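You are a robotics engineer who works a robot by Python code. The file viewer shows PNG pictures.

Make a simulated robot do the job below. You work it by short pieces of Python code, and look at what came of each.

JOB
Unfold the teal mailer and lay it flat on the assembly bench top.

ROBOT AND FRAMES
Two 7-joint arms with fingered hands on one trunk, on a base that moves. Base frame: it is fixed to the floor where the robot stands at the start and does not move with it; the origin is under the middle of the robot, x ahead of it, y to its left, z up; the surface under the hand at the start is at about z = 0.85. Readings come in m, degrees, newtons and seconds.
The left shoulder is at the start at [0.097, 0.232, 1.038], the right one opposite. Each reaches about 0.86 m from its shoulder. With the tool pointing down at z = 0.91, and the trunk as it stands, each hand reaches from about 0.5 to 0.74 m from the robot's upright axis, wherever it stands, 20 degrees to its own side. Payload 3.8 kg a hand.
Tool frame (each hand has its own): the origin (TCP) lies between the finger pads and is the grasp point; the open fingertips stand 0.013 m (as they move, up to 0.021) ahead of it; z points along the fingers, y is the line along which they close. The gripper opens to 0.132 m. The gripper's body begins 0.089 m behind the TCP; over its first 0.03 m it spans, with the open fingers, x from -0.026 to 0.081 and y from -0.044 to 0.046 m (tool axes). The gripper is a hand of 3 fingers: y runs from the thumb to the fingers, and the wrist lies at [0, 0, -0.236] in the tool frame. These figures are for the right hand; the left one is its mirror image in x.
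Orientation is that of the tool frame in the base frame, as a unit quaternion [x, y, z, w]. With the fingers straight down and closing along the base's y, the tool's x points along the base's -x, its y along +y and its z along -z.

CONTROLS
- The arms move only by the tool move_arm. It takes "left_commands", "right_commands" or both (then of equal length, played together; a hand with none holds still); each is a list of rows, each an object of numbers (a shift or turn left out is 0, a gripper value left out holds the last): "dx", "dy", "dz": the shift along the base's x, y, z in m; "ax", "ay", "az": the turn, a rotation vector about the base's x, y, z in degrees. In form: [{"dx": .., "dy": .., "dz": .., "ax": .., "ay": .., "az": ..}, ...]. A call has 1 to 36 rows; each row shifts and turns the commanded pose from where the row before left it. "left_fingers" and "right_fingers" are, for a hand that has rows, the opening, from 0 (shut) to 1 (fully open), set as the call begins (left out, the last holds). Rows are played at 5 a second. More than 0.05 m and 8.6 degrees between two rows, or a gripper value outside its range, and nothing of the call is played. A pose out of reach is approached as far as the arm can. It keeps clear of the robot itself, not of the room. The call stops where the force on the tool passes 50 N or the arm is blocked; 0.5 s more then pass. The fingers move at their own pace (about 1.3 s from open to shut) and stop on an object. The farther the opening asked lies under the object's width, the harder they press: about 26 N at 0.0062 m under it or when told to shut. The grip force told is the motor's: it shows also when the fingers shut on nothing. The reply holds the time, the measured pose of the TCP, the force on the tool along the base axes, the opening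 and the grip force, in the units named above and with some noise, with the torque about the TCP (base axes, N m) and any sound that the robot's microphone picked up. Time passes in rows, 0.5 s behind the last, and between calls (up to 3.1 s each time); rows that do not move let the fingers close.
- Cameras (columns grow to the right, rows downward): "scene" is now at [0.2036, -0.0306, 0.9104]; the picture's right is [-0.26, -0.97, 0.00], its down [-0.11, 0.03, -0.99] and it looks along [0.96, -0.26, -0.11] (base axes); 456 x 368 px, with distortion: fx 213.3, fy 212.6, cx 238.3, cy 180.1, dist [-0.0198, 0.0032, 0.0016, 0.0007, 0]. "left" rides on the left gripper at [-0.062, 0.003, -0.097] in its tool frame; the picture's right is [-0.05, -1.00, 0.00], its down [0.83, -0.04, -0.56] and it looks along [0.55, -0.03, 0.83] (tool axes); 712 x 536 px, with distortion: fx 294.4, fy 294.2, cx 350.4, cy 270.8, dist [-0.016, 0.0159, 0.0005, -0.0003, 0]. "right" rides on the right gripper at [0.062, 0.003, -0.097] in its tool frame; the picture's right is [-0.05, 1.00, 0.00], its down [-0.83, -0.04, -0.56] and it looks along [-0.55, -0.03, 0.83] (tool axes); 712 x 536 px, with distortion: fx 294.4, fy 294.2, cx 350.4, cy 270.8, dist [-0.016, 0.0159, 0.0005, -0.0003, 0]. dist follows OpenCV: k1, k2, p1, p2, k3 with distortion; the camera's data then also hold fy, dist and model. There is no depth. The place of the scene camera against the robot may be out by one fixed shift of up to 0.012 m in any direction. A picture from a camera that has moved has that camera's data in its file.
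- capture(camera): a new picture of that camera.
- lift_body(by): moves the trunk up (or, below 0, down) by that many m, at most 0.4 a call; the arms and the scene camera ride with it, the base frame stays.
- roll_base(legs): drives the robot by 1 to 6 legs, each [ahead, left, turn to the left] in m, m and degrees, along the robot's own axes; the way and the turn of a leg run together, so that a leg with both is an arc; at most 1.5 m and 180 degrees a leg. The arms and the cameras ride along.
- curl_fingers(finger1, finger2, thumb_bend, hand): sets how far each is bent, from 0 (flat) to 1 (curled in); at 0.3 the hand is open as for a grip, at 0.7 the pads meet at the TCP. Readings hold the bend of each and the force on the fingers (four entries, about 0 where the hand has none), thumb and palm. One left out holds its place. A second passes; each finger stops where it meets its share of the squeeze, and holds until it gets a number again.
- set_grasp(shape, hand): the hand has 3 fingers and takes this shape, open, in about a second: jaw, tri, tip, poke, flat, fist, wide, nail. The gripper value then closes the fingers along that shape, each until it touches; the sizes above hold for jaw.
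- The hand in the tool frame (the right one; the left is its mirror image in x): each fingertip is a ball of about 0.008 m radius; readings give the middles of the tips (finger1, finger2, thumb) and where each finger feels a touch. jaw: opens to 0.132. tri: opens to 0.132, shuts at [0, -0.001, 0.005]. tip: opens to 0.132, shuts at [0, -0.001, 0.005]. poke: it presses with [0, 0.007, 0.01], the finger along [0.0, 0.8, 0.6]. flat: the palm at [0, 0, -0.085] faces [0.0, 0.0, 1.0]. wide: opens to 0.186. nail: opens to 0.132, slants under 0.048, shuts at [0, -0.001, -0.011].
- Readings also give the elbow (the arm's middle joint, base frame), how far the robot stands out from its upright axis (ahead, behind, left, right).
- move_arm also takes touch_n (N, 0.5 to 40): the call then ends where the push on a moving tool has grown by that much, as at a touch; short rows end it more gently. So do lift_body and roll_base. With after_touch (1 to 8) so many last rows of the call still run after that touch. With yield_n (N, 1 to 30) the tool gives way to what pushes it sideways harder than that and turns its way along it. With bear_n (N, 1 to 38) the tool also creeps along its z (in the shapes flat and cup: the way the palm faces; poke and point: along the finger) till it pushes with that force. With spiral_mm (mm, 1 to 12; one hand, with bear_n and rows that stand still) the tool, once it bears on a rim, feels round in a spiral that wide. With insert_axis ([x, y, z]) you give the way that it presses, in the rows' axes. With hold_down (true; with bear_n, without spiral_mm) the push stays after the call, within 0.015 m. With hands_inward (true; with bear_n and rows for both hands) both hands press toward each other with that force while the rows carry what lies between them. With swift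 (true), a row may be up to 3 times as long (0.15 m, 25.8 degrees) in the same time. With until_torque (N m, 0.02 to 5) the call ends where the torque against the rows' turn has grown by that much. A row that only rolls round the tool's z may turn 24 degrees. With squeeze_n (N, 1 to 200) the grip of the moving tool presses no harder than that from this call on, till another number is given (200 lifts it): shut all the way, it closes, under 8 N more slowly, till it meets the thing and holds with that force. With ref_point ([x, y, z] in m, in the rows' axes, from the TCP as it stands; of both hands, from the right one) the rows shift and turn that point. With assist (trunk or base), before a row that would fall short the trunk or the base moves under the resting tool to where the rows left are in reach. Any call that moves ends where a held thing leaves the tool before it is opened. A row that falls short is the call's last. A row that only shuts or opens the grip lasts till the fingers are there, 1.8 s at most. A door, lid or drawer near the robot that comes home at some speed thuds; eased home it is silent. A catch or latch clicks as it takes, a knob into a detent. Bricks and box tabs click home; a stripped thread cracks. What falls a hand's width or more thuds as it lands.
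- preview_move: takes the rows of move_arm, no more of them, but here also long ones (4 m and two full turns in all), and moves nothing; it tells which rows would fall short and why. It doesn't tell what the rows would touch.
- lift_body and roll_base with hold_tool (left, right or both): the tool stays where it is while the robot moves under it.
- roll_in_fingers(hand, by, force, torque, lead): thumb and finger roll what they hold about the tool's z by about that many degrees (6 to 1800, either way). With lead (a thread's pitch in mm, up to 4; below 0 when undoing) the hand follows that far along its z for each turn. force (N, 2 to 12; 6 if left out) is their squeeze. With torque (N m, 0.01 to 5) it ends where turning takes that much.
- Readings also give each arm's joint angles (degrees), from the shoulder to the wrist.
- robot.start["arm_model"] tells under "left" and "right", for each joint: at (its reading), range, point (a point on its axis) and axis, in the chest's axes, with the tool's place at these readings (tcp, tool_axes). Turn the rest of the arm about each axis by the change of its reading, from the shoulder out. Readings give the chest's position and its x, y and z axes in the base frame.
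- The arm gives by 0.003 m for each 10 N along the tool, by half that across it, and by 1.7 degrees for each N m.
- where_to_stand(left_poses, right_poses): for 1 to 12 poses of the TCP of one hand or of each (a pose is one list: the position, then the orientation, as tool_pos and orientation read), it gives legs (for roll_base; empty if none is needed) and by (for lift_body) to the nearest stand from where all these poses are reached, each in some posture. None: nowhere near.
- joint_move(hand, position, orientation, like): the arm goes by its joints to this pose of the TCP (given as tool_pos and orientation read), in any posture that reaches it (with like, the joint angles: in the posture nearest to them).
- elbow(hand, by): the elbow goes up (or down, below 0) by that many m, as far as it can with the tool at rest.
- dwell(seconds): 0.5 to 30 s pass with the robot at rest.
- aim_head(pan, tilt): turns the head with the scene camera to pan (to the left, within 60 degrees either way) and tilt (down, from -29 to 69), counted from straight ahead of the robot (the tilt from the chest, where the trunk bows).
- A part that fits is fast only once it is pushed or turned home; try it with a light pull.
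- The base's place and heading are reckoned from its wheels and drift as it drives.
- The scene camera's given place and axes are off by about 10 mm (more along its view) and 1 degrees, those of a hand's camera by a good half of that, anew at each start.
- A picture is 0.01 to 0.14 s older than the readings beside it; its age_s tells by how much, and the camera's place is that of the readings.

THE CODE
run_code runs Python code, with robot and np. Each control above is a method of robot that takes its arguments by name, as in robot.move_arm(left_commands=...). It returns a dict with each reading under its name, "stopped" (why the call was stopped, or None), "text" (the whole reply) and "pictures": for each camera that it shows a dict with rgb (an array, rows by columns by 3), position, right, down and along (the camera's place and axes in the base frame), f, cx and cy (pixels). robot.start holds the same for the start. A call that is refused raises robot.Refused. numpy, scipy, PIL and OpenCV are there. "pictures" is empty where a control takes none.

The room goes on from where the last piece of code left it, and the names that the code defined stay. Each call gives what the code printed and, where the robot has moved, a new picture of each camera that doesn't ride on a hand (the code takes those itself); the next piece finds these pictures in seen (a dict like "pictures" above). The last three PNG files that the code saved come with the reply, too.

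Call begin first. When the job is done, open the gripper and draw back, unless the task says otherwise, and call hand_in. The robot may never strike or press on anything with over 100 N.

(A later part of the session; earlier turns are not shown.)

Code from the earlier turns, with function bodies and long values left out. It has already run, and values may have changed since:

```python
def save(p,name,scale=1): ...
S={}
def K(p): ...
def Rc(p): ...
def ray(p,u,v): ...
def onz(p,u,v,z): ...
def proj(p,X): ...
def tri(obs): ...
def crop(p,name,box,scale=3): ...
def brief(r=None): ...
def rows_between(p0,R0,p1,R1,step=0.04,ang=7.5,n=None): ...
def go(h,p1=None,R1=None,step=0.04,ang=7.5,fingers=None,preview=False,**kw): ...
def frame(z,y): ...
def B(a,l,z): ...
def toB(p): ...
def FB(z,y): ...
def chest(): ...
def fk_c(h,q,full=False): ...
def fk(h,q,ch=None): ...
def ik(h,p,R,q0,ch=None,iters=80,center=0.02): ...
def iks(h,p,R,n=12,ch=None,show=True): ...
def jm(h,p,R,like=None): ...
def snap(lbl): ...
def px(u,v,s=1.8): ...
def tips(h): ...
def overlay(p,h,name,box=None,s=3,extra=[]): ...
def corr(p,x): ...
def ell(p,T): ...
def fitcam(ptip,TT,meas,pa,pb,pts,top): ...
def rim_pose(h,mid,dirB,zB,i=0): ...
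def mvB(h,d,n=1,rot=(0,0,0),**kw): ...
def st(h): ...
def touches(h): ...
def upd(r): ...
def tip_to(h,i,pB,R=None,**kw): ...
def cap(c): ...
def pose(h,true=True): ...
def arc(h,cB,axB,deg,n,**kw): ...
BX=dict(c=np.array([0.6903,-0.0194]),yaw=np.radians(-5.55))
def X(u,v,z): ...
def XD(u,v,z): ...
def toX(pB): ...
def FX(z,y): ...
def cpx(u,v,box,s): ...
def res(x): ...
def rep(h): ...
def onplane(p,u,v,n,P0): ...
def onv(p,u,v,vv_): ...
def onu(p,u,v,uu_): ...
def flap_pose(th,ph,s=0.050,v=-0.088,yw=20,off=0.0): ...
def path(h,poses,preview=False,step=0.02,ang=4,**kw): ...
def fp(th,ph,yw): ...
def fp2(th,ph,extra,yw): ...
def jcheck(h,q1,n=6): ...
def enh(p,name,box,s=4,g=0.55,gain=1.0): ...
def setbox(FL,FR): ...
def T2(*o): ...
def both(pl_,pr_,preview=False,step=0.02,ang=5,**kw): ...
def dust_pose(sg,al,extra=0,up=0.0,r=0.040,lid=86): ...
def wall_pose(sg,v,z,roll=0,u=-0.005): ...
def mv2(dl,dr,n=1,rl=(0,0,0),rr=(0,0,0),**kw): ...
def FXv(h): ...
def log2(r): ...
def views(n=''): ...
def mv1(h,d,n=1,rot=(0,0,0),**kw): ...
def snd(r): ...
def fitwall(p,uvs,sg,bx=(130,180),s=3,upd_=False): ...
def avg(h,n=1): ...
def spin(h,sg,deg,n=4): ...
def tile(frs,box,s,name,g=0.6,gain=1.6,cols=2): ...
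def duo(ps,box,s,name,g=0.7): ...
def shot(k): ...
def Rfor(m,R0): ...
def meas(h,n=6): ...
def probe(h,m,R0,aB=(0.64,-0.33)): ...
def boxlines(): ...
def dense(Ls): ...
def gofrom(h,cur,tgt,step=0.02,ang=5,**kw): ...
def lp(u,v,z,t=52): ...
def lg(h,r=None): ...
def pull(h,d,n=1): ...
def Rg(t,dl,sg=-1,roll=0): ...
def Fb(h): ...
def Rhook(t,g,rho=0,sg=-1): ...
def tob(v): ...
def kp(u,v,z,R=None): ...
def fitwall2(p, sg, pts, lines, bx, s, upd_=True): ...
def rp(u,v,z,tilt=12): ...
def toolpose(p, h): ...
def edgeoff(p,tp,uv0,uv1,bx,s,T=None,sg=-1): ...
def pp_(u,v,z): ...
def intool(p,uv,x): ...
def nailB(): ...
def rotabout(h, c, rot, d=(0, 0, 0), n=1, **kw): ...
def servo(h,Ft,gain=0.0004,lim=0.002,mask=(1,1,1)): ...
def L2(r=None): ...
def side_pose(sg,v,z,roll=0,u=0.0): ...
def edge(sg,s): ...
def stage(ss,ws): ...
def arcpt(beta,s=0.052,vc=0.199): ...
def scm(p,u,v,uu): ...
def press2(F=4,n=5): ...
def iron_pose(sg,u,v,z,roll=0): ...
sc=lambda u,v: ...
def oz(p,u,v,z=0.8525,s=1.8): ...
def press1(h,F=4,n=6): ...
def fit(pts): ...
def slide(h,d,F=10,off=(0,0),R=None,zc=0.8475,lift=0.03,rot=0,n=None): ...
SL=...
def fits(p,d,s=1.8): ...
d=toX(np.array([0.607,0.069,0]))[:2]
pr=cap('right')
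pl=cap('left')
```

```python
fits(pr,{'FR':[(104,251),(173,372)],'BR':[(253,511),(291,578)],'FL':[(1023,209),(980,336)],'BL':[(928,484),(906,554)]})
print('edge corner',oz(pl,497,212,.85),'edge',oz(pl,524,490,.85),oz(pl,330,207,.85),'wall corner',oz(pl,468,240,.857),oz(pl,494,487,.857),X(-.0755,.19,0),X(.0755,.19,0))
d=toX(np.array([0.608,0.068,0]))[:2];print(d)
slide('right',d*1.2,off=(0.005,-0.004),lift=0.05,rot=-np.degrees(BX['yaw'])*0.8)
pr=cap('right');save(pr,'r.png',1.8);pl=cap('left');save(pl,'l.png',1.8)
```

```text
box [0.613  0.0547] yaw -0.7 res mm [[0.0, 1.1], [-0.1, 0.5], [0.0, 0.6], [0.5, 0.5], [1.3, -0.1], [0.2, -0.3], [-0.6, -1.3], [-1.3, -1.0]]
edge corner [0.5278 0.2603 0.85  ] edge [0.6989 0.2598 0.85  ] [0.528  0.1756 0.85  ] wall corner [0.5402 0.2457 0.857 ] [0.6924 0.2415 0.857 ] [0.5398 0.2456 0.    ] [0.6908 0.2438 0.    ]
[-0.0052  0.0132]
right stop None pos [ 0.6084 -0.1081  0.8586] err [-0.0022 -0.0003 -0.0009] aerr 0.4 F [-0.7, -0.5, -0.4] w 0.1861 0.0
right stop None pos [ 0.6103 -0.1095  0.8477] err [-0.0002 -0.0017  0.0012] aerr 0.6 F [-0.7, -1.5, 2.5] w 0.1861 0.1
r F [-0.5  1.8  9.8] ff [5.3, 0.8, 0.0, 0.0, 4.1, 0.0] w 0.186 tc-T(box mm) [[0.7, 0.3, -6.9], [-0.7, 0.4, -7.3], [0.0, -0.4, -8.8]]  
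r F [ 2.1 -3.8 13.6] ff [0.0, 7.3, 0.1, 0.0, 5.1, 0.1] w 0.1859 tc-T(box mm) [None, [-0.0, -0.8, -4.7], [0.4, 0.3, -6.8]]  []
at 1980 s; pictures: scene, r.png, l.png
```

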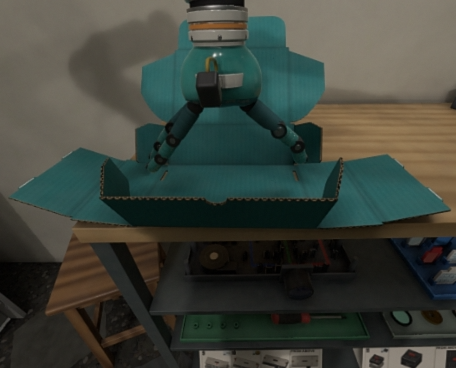

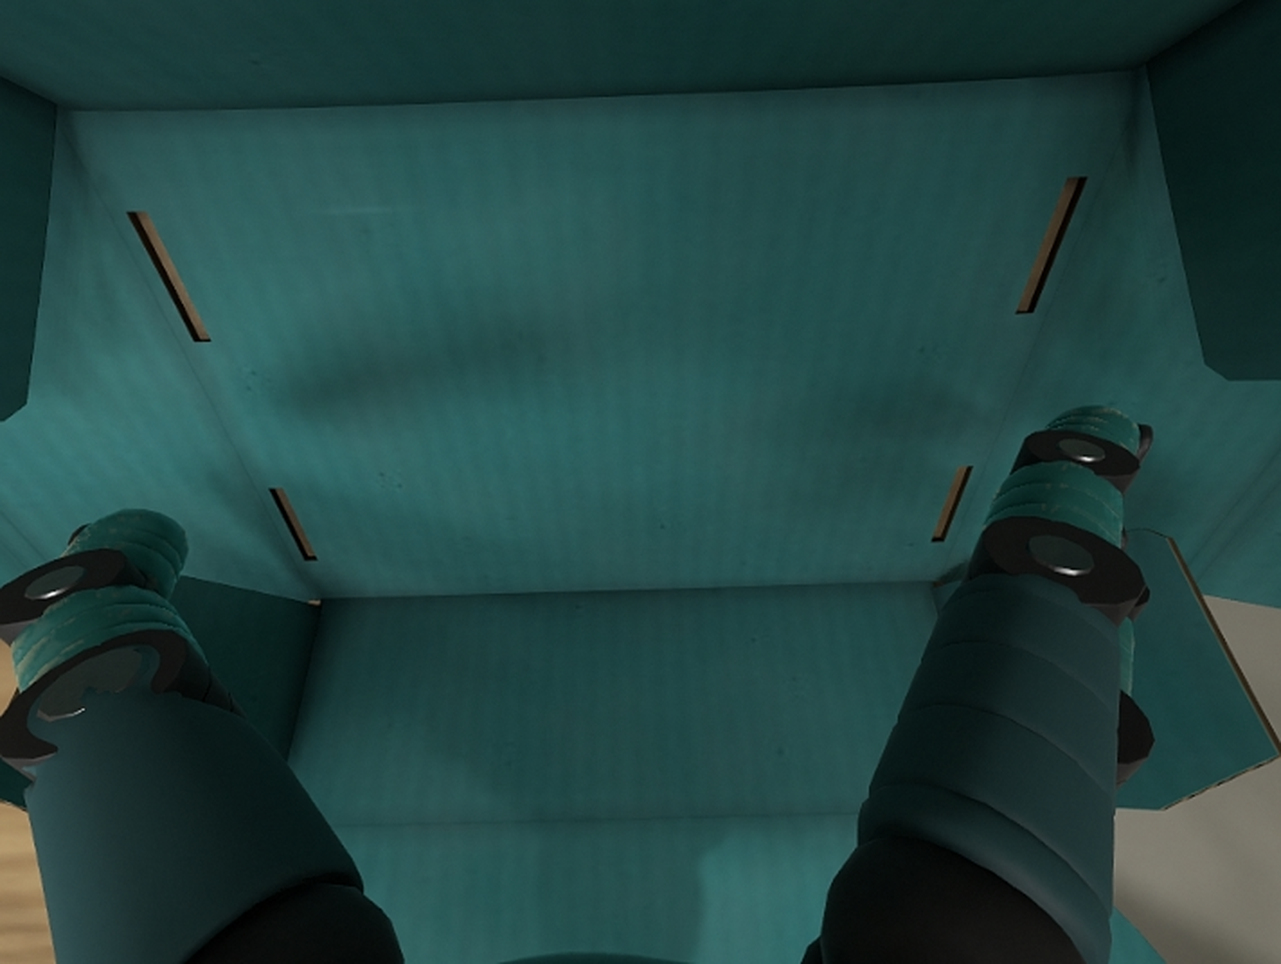

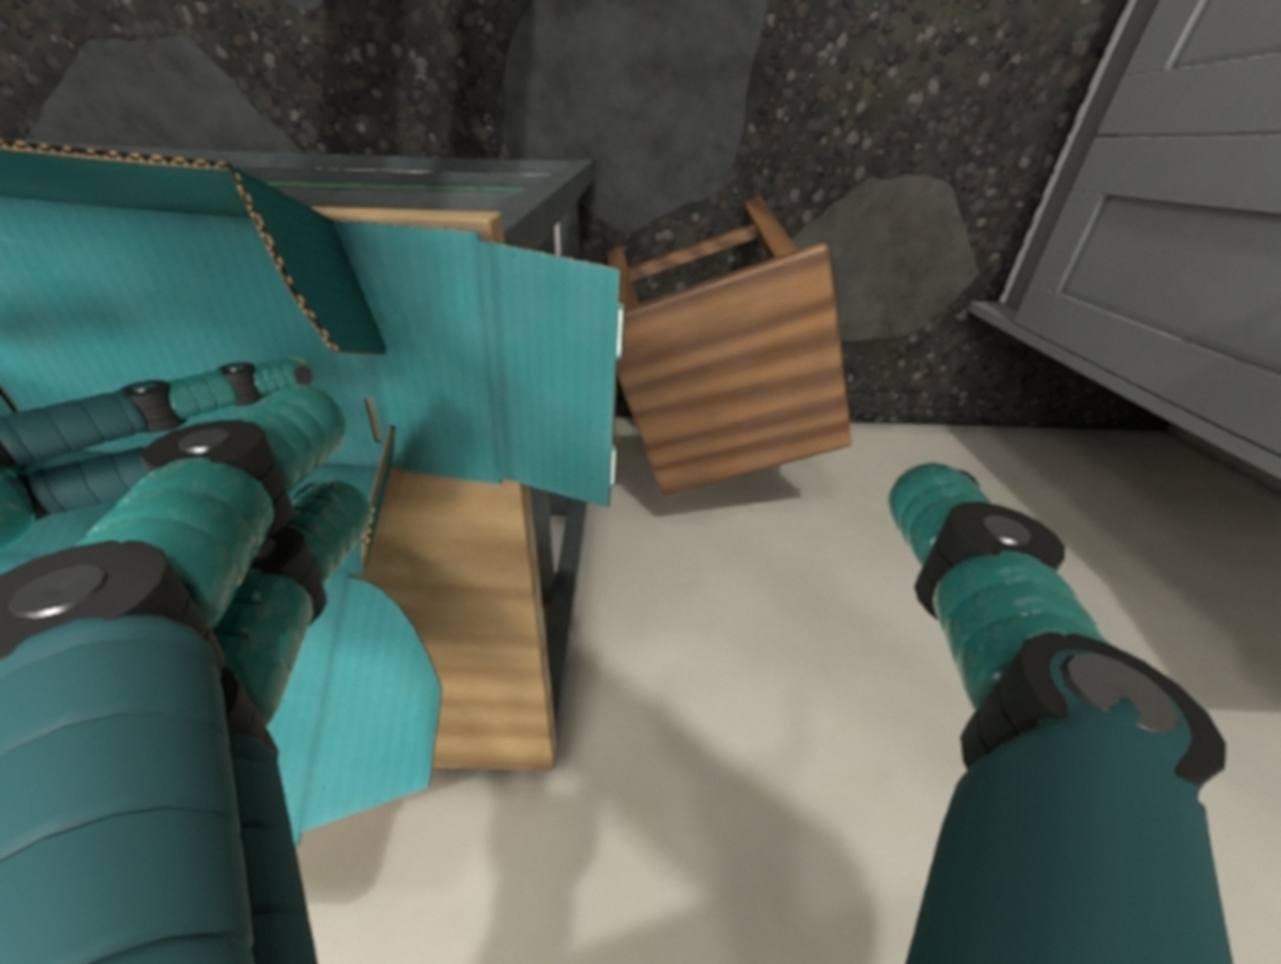

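```python
fits(pr,{'FR':[(137,212),(201,341)],'BR':[(276,489),(310,560)],'FL':[(1078,177),(1025,313)],'BL':[(965,466),(938,541)]})
d=toX(np.array([0.602,0.073,0]))[:2];print(d)
slide('right',d*1.1+0.004*d/np.linalg.norm(d),off=(0.005,-0.004),lift=0.05,rot=-np.degrees(BX['yaw'])*0.8)
pr=cap('right');save(pr,'r.png',1.8);pl=cap('left');save(pl,'l.png',1.8)
```

```text
box [0.6101 0.0597] yaw -0.5 res mm [[-0.2, 1.3], [-0.3, 0.6], [0.2, 0.6], [0.8, -0.0], [0.9, -0.1], [0.3, -0.3], [-1.1, -1.1], [-0.9, -0.9]]
[-0.0082  0.0132]
right stop None pos [ 0.6089 -0.0994  0.8602] err [-0.0001  0.0028  0.0007] aerr 0.4 F [0.1, -0.7, -0.2] w 0.1854 0.2
right stop None pos [ 0.6097 -0.1024  0.8473] err [ 0.0006 -0.0002  0.0008] aerr 0.8 F [-1.3, -0.7, 3.0] w 0.1855 0.1
r F [-0.5  0.8 10. ] ff [2.6, 4.2, 0.1, 0.0, 3.7, 0.0] w 0.1859 tc-T(box mm) [[0.5, 0.7, -6.0], [-0.1, -1.2, -5.9], [0.5, 0.3, -7.7]]  
r F [ 1.6 -2.3 10.1] ff [2.3, 4.7, 0.1, 0.0, 3.2, 0.0] w 0.186 tc-T(box mm) [[-0.2, 0.0, -4.9], [-0.6, -1.0, -6.6], [-0.5, -0.1, -7.1]]  []
at 1992 s; pictures: scene, r.png, l.png
```

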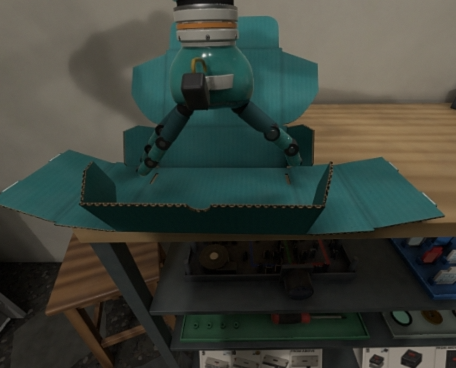

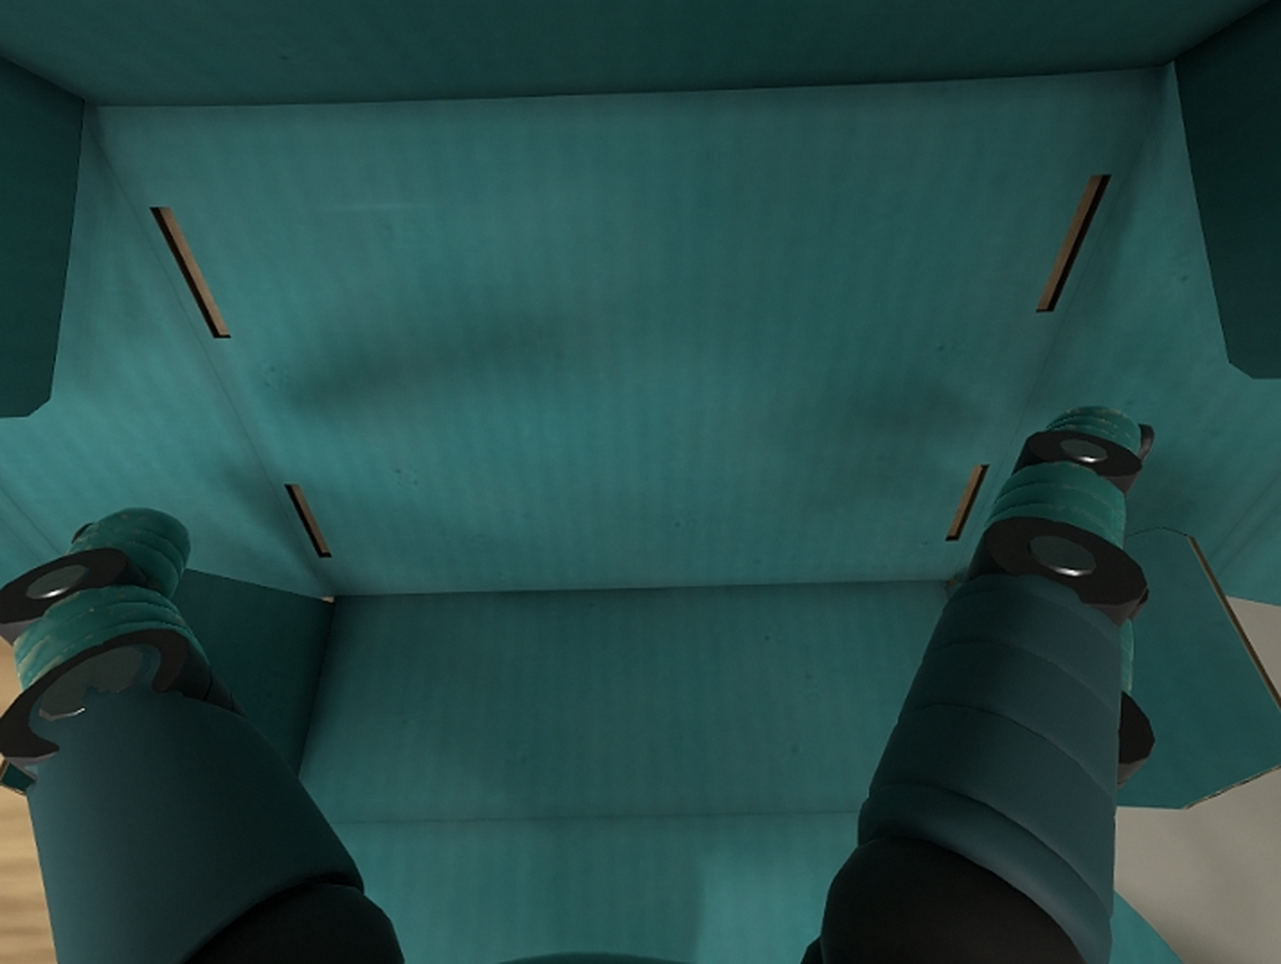

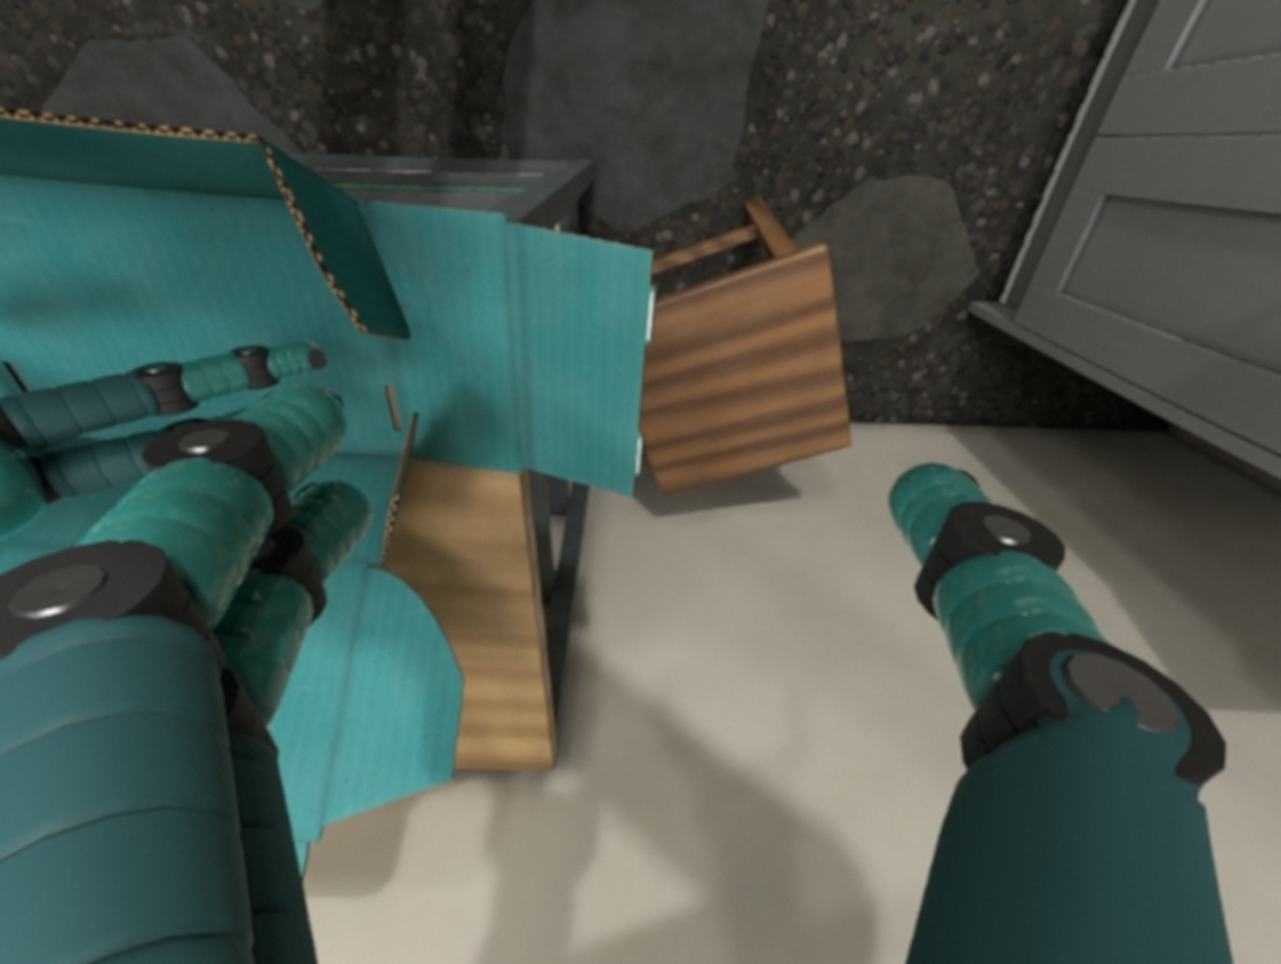

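```python
fits(pr,{'FR':[(160,208),(222,337)],'BR':[(292,485),(325,556)],'FL':[(1101,175),(1045,311)],'BL':[(982,465),(953,540)]})
upd(robot.set_grasp(shape='jaw',hand='right'));print(S['right_fingertips'])
def hold(h,u,v,F=8,y=None,z0=0.885):
    R=FX([0,0,-1],y or ([0,1,0] if h=='right' else [0,-1,0]))
    go(h,B(*X(u,v,z0)),R,step=0.025)
    go(h,B(*X(u,v,0.8665)),R,step=0.004)
    press1(h,F,8);rep(h)
hold('right',0.0,-0.025,z0=0.895)
RL=FX([0,0,-1],[0,-1,0])
go('left',B(*X(0,0.253,0.93)),RL,fingers=0.0)
print(S['left_fingertips']);rep('left')
upd(robot.aim_head(pan=15,tilt=35))
ps=cap('scene');save(ps,'s.png',2.5);pl=cap('left');save(pl,'l.png',1.5)
```

```text
box [0.5999 0.0763] yaw -0.7 res mm [[0.0, 1.2], [-0.1, 1.0], [0.0, 0.9], [0.3, 0.6], [1.1, -0.7], [0.3, -0.7], [-0.9, -1.2], [-0.8, -1.1]]
[[0.012, 0.0728, 0.0072], [-0.0116, 0.0748, 0.0056], [-0.0001, -0.0761, 0.0043]]
right stop None pos [ 0.5929 -0.1043  0.8951] err [-0.0001 -0.0018  0.0001] aerr 0.3 F [0.6, -0.4, 0.2] w 0.1313 0.0
right stop None pos [ 0.5945 -0.1022  0.8672] err [0.0014 0.0003 0.0007] aerr 0.3 F [1.2, 0.9, 2.3] w 0.1316 0.0
r F [-0.5 -1.4  9.1] ff [2.3, 2.9, 0.0, 0.1, 3.7, 0.1] w 0.1311 tc-T(box mm) [[1.8, 1.2, -5.1], [-0.7, -0.1, -5.8], [-0.5, 0.0, -7.0]]  
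  tips [[-0.0107, 0.0501, 0.8604], [0.0139, 0.0502, 0.8603], [0.0022, -0.0981, 0.8607]] touch [[-0.0089, 0.0513, 0.8553], [0.0132, 0.0501, 0.8545], [0.0017, -0.0981, 0.8537]]
left stop None pos [0.6659 0.168  0.9323] err [-0.0008  0.0025  0.0023] aerr 0.1 F [-1.0, -0.6, 0.1] w 0.0951 0.1
[[-0.0119, 0.0532, 0.0045], [0.0112, 0.0527, 0.005], [-0.0002, -0.0563, 0.0047]]
  tips [[-0.0132, 0.202, 0.9277], [0.0099, 0.2024, 0.9273], [-0.0013, 0.3114, 0.9276]] touch []
at 2003 s; pictures: scene, s.png, l.png
```

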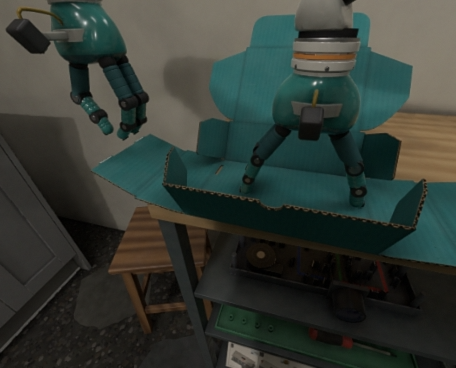

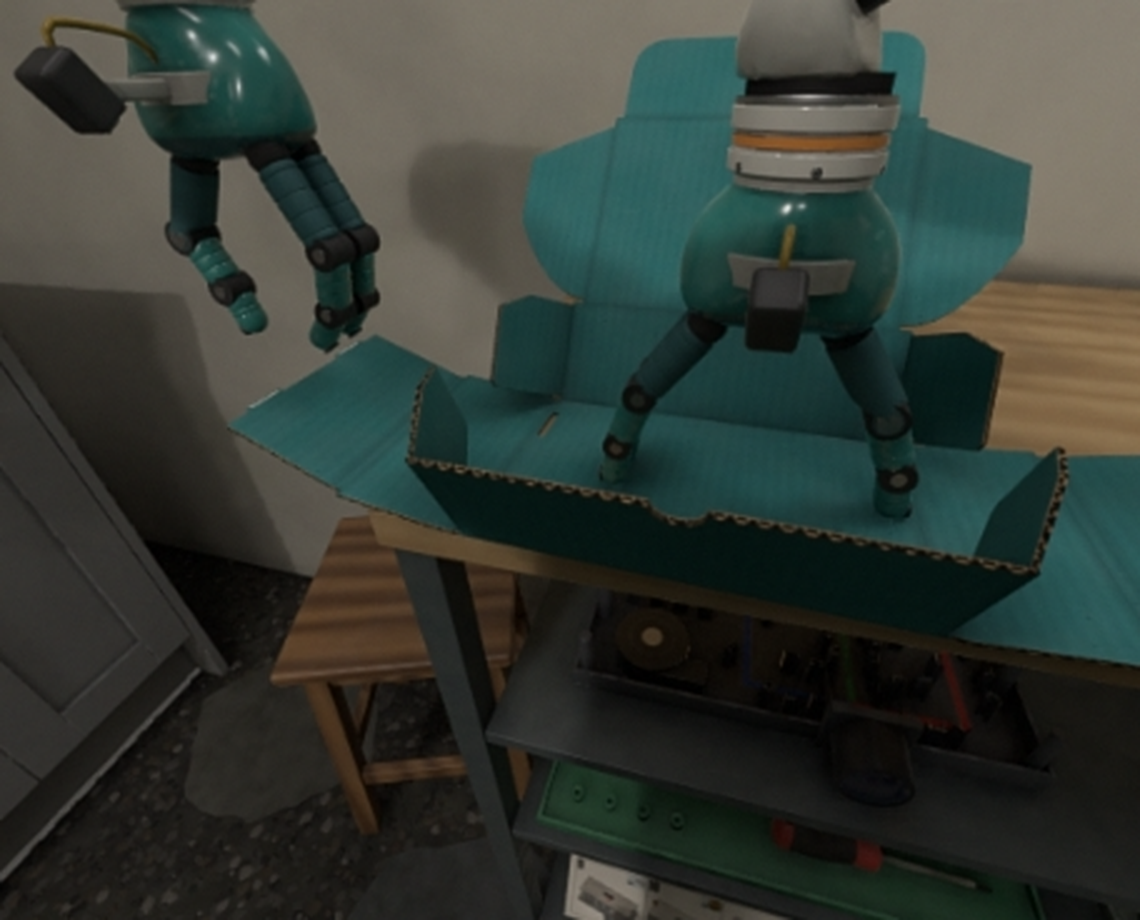

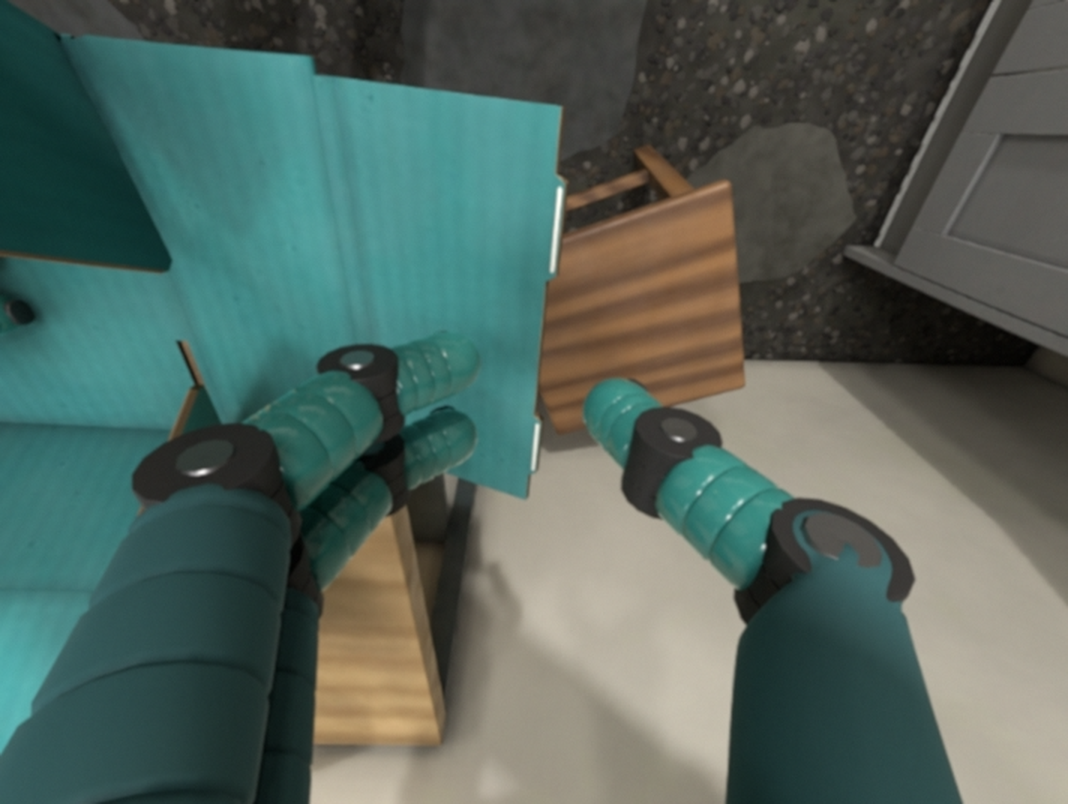

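```python
def still(h,n=6,**kw): return upd(robot.move_arm(**{h+'_commands':[{}]*n},**kw))
print('before');T2((ps,230,429,2.5),(pl,560,105,1.5));T2((ps,376,336,2.5),(pl,527,497,1.5));T2((ps,337,495,2.5),(pl,313,56,1.5))
still('left',8,left_fingers=0.0);print(S['left_fingertips'],S['left_grip_width'],S['left_grip_force'])
lg('right')
pl0=cap('left');ps0=cap('scene')
go('left',B(*X(0,0.253,0.885)),RL,step=0.01)
go('left',B(*X(0,0.252,0.8535)),RL,step=0.003);rep('left');lg('left');lg('right')
ps1=cap('scene')
still('left',10)
go('left',B(*X(0,0.253,0.93)),RL,step=0.01)
ps=cap('scene');pl=cap('left')
tile([ps0,ps1,ps],(70,100,230,230),4,'t.png',cols=3,gain=1.3);save(pl,'l.png',1.5);save(ps,'s.png',2.5)
```

```text
before
[-0.0631  0.2624  0.8897] [[-0.8, 0.2], [-1.8, 2.6]]
[0.0754 0.2607 0.8893] [[0.0, -0.0], [0.0, -0.1]]
[-0.0722  0.1916  0.8633] [[-0.5, 0.3], [-0.8, 1.8]]
[[-0.0116, 0.0004, 0.0033], [0.0125, 0.0013, 0.0041], [-0.0001, -0.0021, 0.0024]] 0.0 26.1
r F [-0.5 -1.1  8.7] ff [3.4, 1.4, 0.0, 0.0, 3.4, 0.0] w 0.1316 tc-T(box mm) [[1.7, 0.1, -5.5], [-0.4, 0.3, -7.7], [-0.7, -0.5, -7.6]]  
left stop None pos [0.6638 0.1627 0.882 ] err [-0.0029 -0.0029 -0.003 ] aerr 0.1 F [-0.2, -0.4, 0.4] w 0.0 26.1
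left stop None pos [0.669  0.1649 0.8552] err [0.0026 0.0003 0.0017] aerr 0.1 F [0.0, -0.1, 1.0] w 0.0 26.4
  tips [[-0.0089, 0.2532, 0.8509], [0.0143, 0.2526, 0.8513], [0.0023, 0.255, 0.8528]] touch []
l F [-0.1  0.1  0. ] ff [0.0, 0.0, 0.0, 0.1, 0.0, 0.0] w 0.0 tc-T(box mm) [None, None, None]  
r F [-0.5 -1.1  8.7] ff [1.7, 2.3, 0.1, 0.0, 4.0, 0.0] w 0.1308 tc-T(box mm) [[1.6, 0.2, -5.1], [-0.4, 0.3, -6.2], [0.4, 0.6, -6.4]]  
left stop None pos [0.6653 0.1655 0.9281] err [-0.0014 -0.     -0.0019] aerr 0.1 F [0.9, -0.3, 0.1] w 0.0 25.6
at 2015 s; pictures: scene, t.png, l.png, s.png
```

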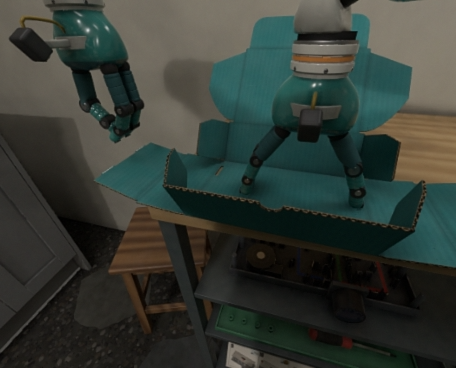

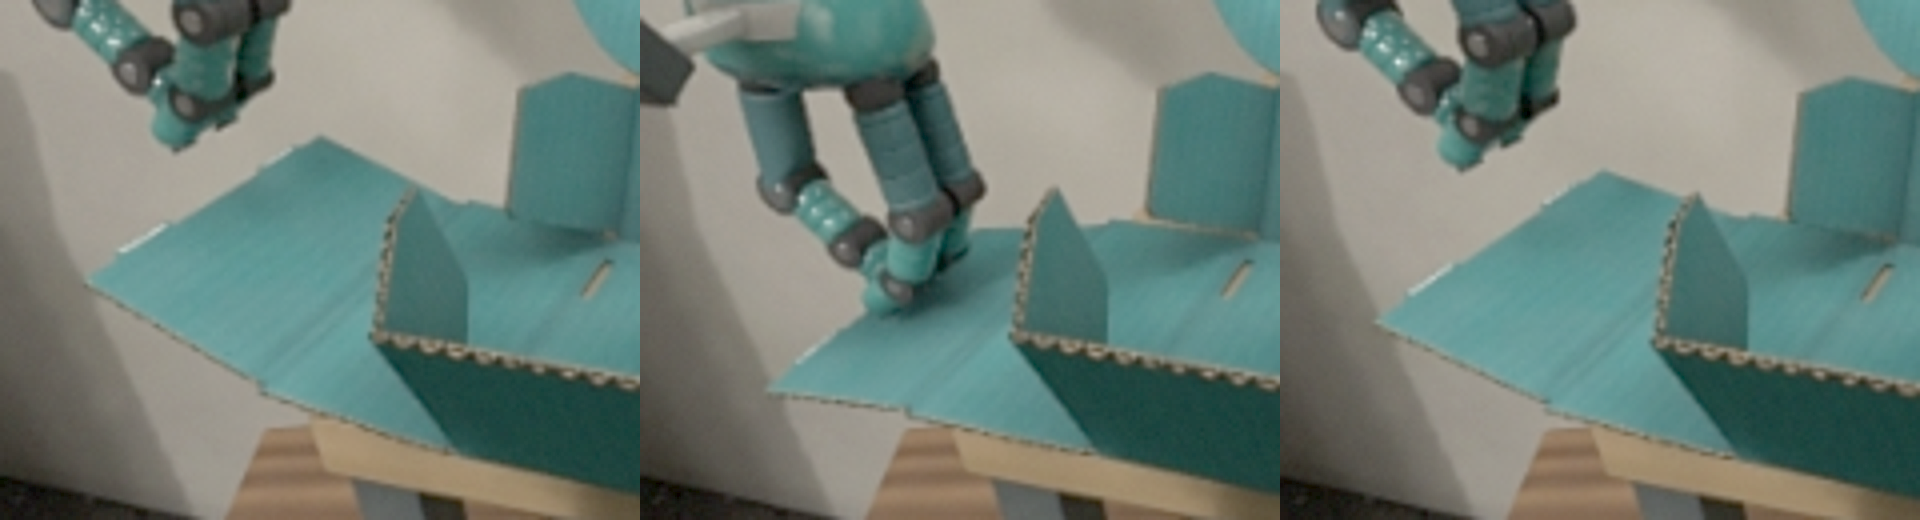

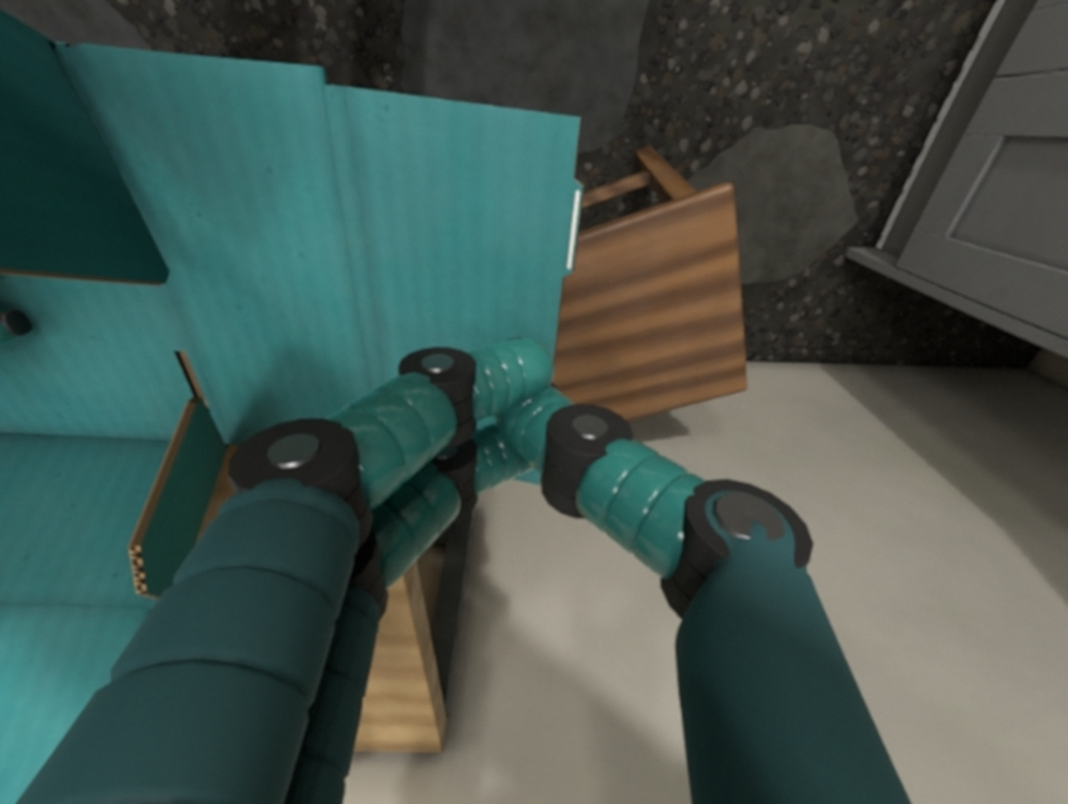

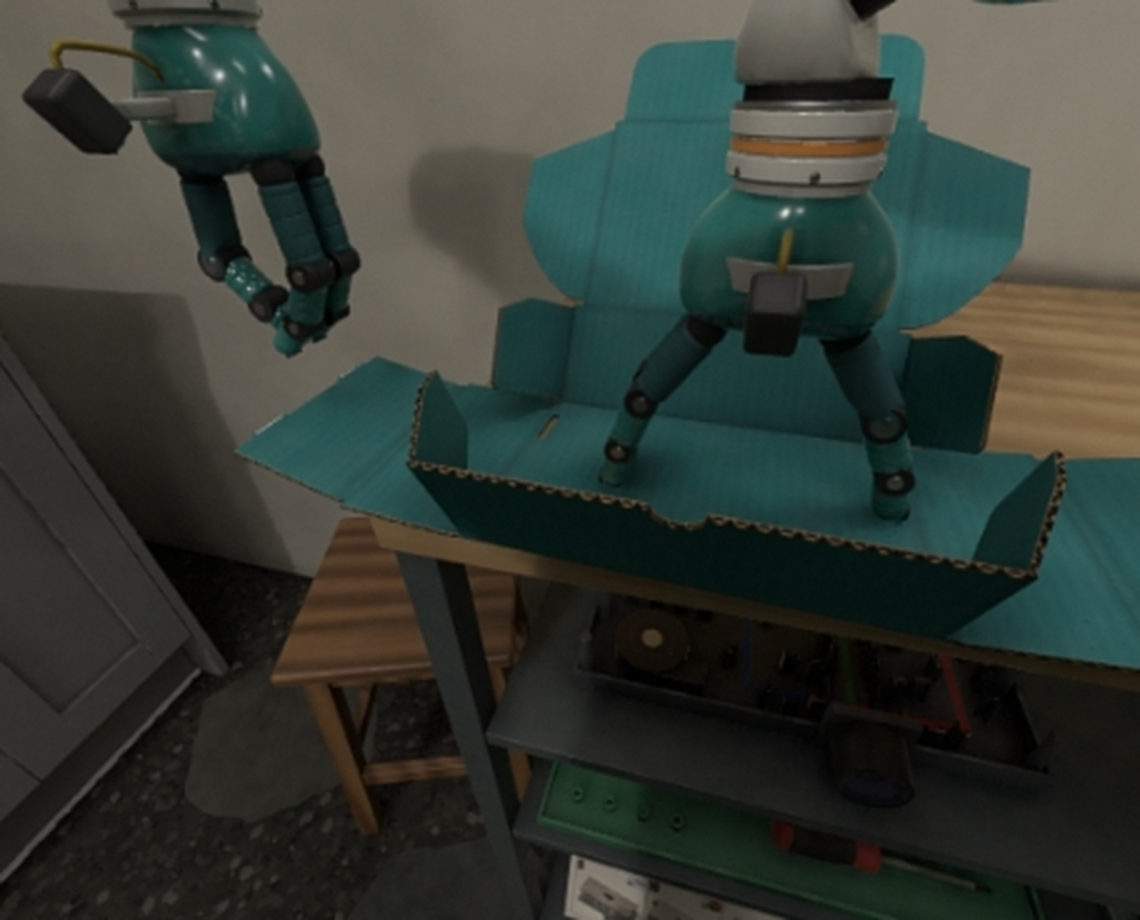

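```python
def chain(p,pts,box,s,off=0,u0=-0.0755):
    P=[onu(p,*cpx(x-off,y,box,s),u0+du) for (x,y),du in zip(pts,(0,0,0.0045))]
    a=[np.degrees(np.arctan2(b[2]-a_[2],abs(b[1]-a_[1]))) for a_,b in zip(P,P[1:])]
    print(np.round(P,4).tolist(),'angles',np.round(a,1))
bx=(70,100,230,230)
chain(ps0,[(458,455),(262,390),(88,286)],bx,4)
chain(ps1,[(1098,455),(908,414),(769,390)],bx,4,640)
chain(ps,[(1738,458),(1549,408),(1378,323)],bx,4,1280)
```

```text
[[-0.0755, 0.1146, 0.8566], [-0.0755, 0.1854, 0.8688], [-0.071, 0.2491, 0.8974]] angles [ 9.8 24.1]
[[-0.0755, 0.1146, 0.8566], [-0.0755, 0.1867, 0.8579], [-0.071, 0.2539, 0.8506]] angles [ 1.  -6.1]
[[-0.0755, 0.1148, 0.8571], [-0.0755, 0.1852, 0.8628], [-0.071, 0.2528, 0.8832]] angles [ 4.6 16.8]
at 2015 s; pictures: none, as the robot has not moved
```

```python
go('left',B(*X(0,0.251,0.875)),RL,step=0.01)
go('left',B(*X(0,0.246,0.838)),RL,step=0.003);rep('left');lg('left');lg('right')
still('left',10)
ps1=cap('scene')
go('left',B(*X(0,0.253,0.93)),RL,step=0.01)
ps2=cap('scene')
upd(robot.dwell(seconds=20))
ps=cap('scene')
tile([ps1,ps2,ps],bx,4,'t.png',cols=3,gain=1.3)
```

```text
left stop None pos [0.6644 0.1668 0.8766] err [-0.0018  0.0032  0.0016] aerr 0.2 F [0.7, -0.2, 0.2] w 0.0 25.6
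left stop None pos [0.666  0.1552 0.8358] err [ 0.0012 -0.0036 -0.0022] aerr 0.3 F [-0.3, -0.4, 1.8] w 0.0 26.1
  tips [[-0.0093, 0.243, 0.8315], [0.0139, 0.2426, 0.8319], [0.0019, 0.2449, 0.8334]] touch []
l F [0.  0.2 0.4] ff [0.0, 0.0, 0.1, 0.0, 0.0, 0.0] w 0.0 tc-T(box mm) [None, None, None]  
r F [-0.4 -0.9  8.4] ff [3.1, 2.2, 0.0, 0.0, 3.7, 0.1] w 0.1316 tc-T(box mm) [[1.0, -0.3, -5.8], [-0.5, -0.1, -6.5], [0.4, -1.0, -7.3]]  
left stop None pos [0.6667 0.1649 0.9313] err [ 0.0001 -0.0007  0.0013] aerr 0.4 F [-0.1, -0.8, -0.5] w 0.0 25.6
at 2050 s; pictures: scene, t.png
```

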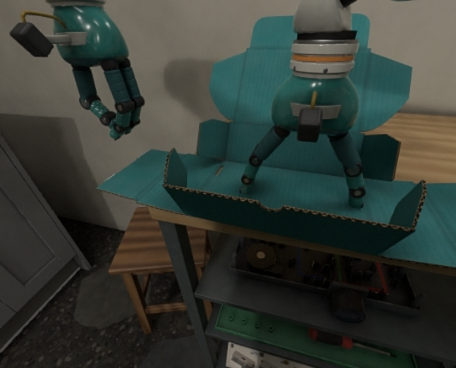

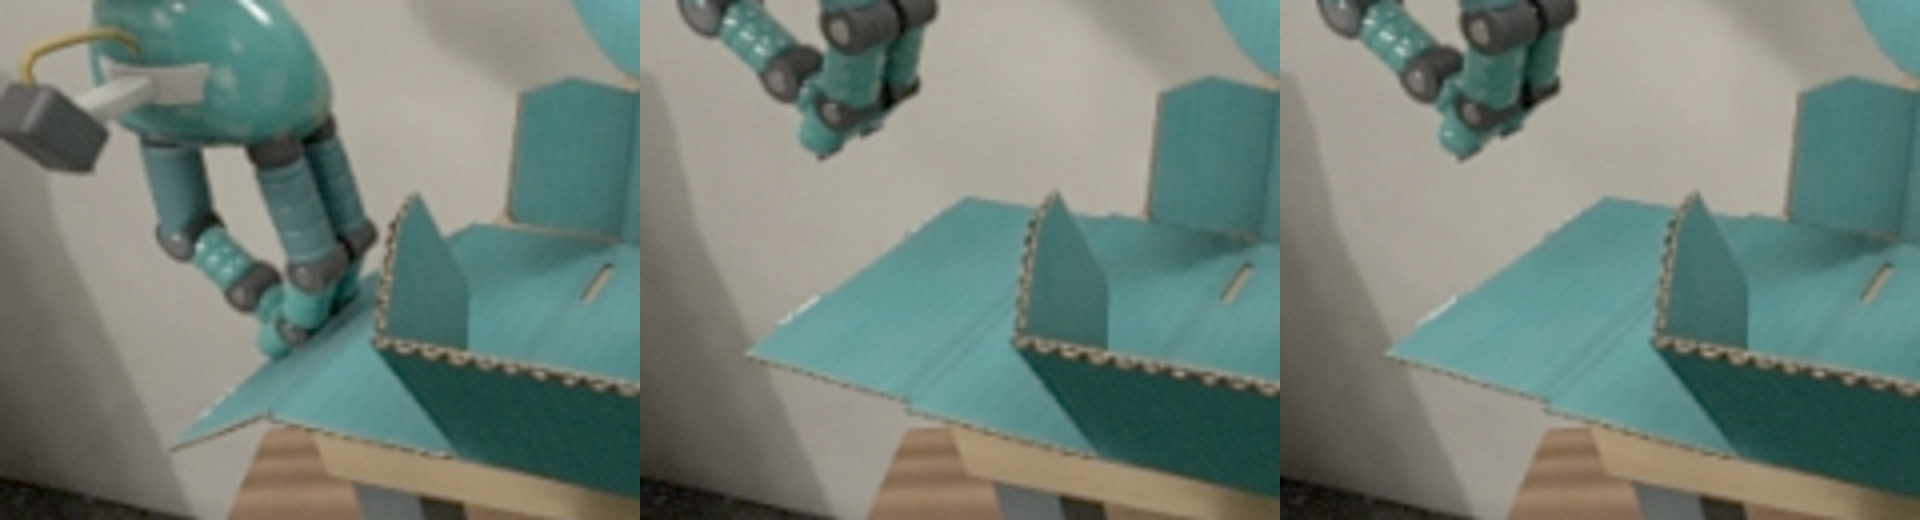

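```python
chain(ps1,[(458,458),(270,418),(170,451)],bx,4)
chain(ps2,[(1098,458),(908,408),(748,354)],bx,4,640)
chain(ps,[(1738,458),(1549,408),(1387,354)],bx,4,1280)
```

```text
[[-0.0755, 0.115, 0.857], [-0.0755, 0.1866, 0.8578], [-0.071, 0.2481, 0.8228]] angles [  0.7 -29.7]
[[-0.0755, 0.1149, 0.8567], [-0.0755, 0.1857, 0.8623], [-0.071, 0.2556, 0.8686]] angles [4.5 5.2]
[[-0.0755, 0.1148, 0.8569], [-0.0755, 0.1852, 0.8625], [-0.071, 0.2559, 0.8687]] angles [4.6 5. ]
at 2050 s; pictures: none, as the robot has not moved
```

```python
mv1('right',(0,0,0.02),n=2)
go('right',B(*X(0.0,-0.06,0.89)),FX([0,0,-1],[0,1,0]),fingers=0.5,step=0.01);still('right',6)
hold('right',0.0,-0.06)
def fw(al,v,r=0.047,sg=-1,R=None,uc=0.075):
    a=np.radians(al);d=np.array([sg*np.cos(a),np.sin(a)]);n=np.array([-sg*np.sin(a),np.cos(a)])
    P=np.array([sg*uc,0.8525])+r*d+(0.0095+0.012*abs(np.sin(a)))*n
    R=R or RL
    return B(*X(P[0],v,P[1]))-R.apply([0,0,0.004]),R
upd(robot.aim_head(pan=0,tilt=40))
path('left',[(B(*X(0,0.25,0.975)),RL),(B(*X(-0.06,0.07,0.975)),RL)],step=0.03)
path('left',[(B(*X(-0.06,0.07,0.91)),RL)]+[fw(a,0.07) for a in range(70,-21,-10)],preview=True)
ps=cap('scene');save(ps,'s.png',2)
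```

```text
right stop None pos [ 0.5822 -0.1362  0.8879] err [-0.0016  0.0001 -0.0021] aerr 0.3 F [0.2, 0.6, -0.8] w 0.0754 6.4
right stop None pos [ 0.5842 -0.1356  0.8837] err [ 0.0004  0.0007 -0.0013] aerr 0.2 F [-0.5, -0.6, 0.5] w 0.0652 0.0
right stop None pos [ 0.5831 -0.1374  0.867 ] err [-0.0007 -0.0012  0.0005] aerr 0.2 F [0.0, 0.6, 1.1] w 0.0652 0.1
r F [-0.5 -1.1  8.6] ff [5.1, 1.8, 0.1, 0.1, 1.6, 0.0] w 0.0654 tc-T(box mm) [[-0.4, 1.5, -8.6], [-2.8, 1.0, -8.8], [-1.8, -5.4, -8.3]]  
  tips [[-0.0111, -0.0188, 0.8624], [0.0136, -0.0192, 0.863], [0.0021, -0.102, 0.8627]] touch [[-0.0115, -0.0174, 0.8538], [0.0108, -0.0182, 0.8542], [0.0003, -0.1074, 0.8544]]
  err [-0.0014 -0.003  -0.0011] aerr 0.5 [108.3, 53.2, -92.5, 112.5, -78.0, 73.8, 167.7]
left stop None B [0.5397 0.1459 0.9736] F [-0.6 -1.6 -0.6] ff [0.0, 0.0, 0.0, 0.0, 0.0, 0.0] w 0.0 {}
14 every row is in reach
at 2067 s; pictures: scene, s.png
```

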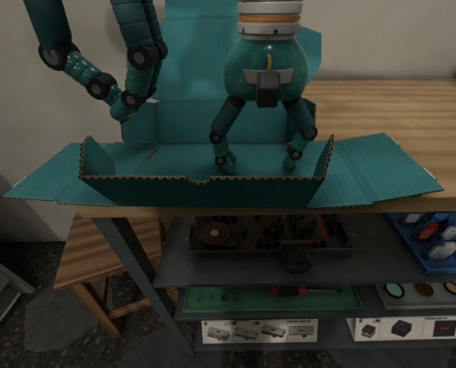

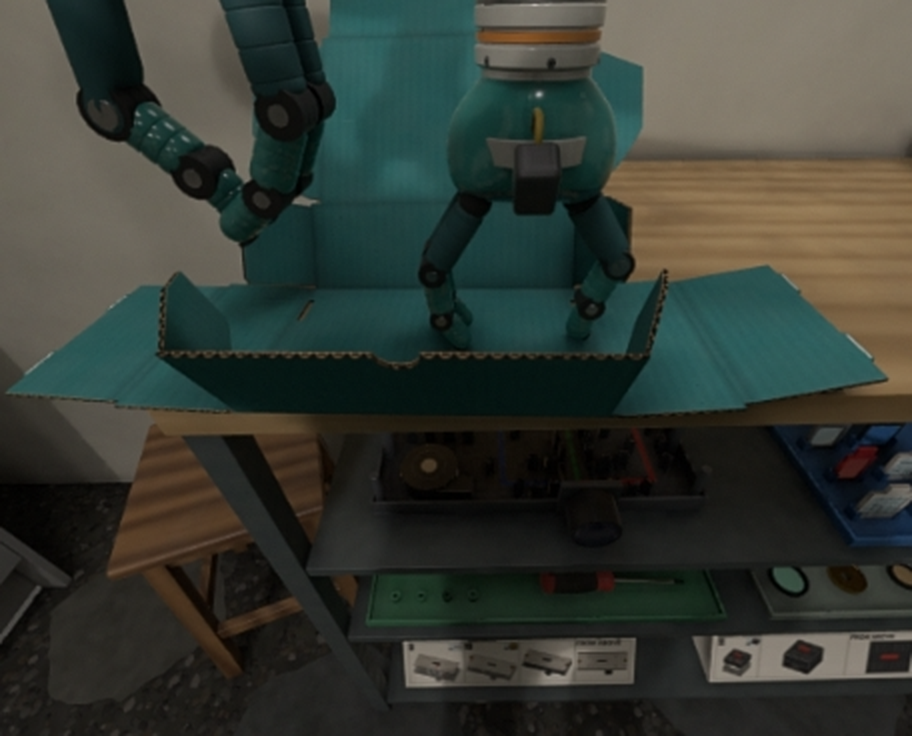

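```python
path('left',[(B(*X(-0.06,0.062,0.91)),RL)],step=0.015)
path('left',[fw(a,0.062) for a in range(70,29,-5)],step=0.004);lg('left');lg('right')
ps1=cap('scene')
path('left',[fw(a,0.062) for a in range(25,-1,-5)],step=0.004);lg('left');lg('right');rep('left')
ps=cap('scene');tile([ps1,ps],(0,0,456,300),2,'t.png',gain=1.3)
```

```text
err [0.0008 0.0021 0.0009] aerr 0.5 [103.3, 49.7, -96.6, 110.9, -84.1, 68.0, 169.0]
left stop None B [0.5411 0.1427 0.9105] F [-0.9  0.8  0.5] ff [0.0, 0.0, 0.1, 0.1, 0.0, 0.1] w 0.0 {}
  err [0.0004 0.0026 0.002 ] aerr 0.3 [132.5, 35.7, -134.0, 120.2, -69.4, 32.2, 172.4]
left stop None B [0.4942 0.143  0.8944] F [1.7 0.7 1. ] ff [0.1, 0.0, 0.0, 0.1, 0.0, 0.0] w 0.0 {}
l F [ 0.5 -0.3  0.2] ff [0.1, 0.0, 0.0, 0.1, 0.0, 0.0] w 0.0 tc-T(box mm) [None, None, None]  
r F [-0.5 -1.1  8.6] ff [5.5, 0.1, 0.1, 0.1, 2.8, 0.1] w 0.0661 tc-T(box mm) [[-1.0, 2.0, -8.4], None, [-1.4, -3.7, -9.5]]  
  err [ 0.0009 -0.001  -0.0018] aerr 0.3 [135.4, 24.5, -142.9, 120.6, -65.6, 18.6, 173.5]
left stop None B [0.4807 0.1388 0.8632] F [-0.2 -1.   2.7] ff [0.0, 0.1, 0.0, 0.1, 0.0, 0.0] w 0.0 {}
l F [ 0.5 -0.3  0.2] ff [0.0, 0.1, 0.0, 0.1, 0.0, 0.0] w 0.0 tc-T(box mm) [None, None, None]  
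r F [-0.5 -1.1  8.6] ff [7.2, 0.3, 0.0, 0.0, 0.1, 0.0] w 0.0658 tc-T(box mm) [[-0.4, 1.1, -8.2], None, None]  
  tips [[-0.1329, 0.0626, 0.8607], [-0.1089, 0.061, 0.8613], [-0.1218, 0.0632, 0.863]] touch []
at 2080 s; pictures: scene, t.png
```

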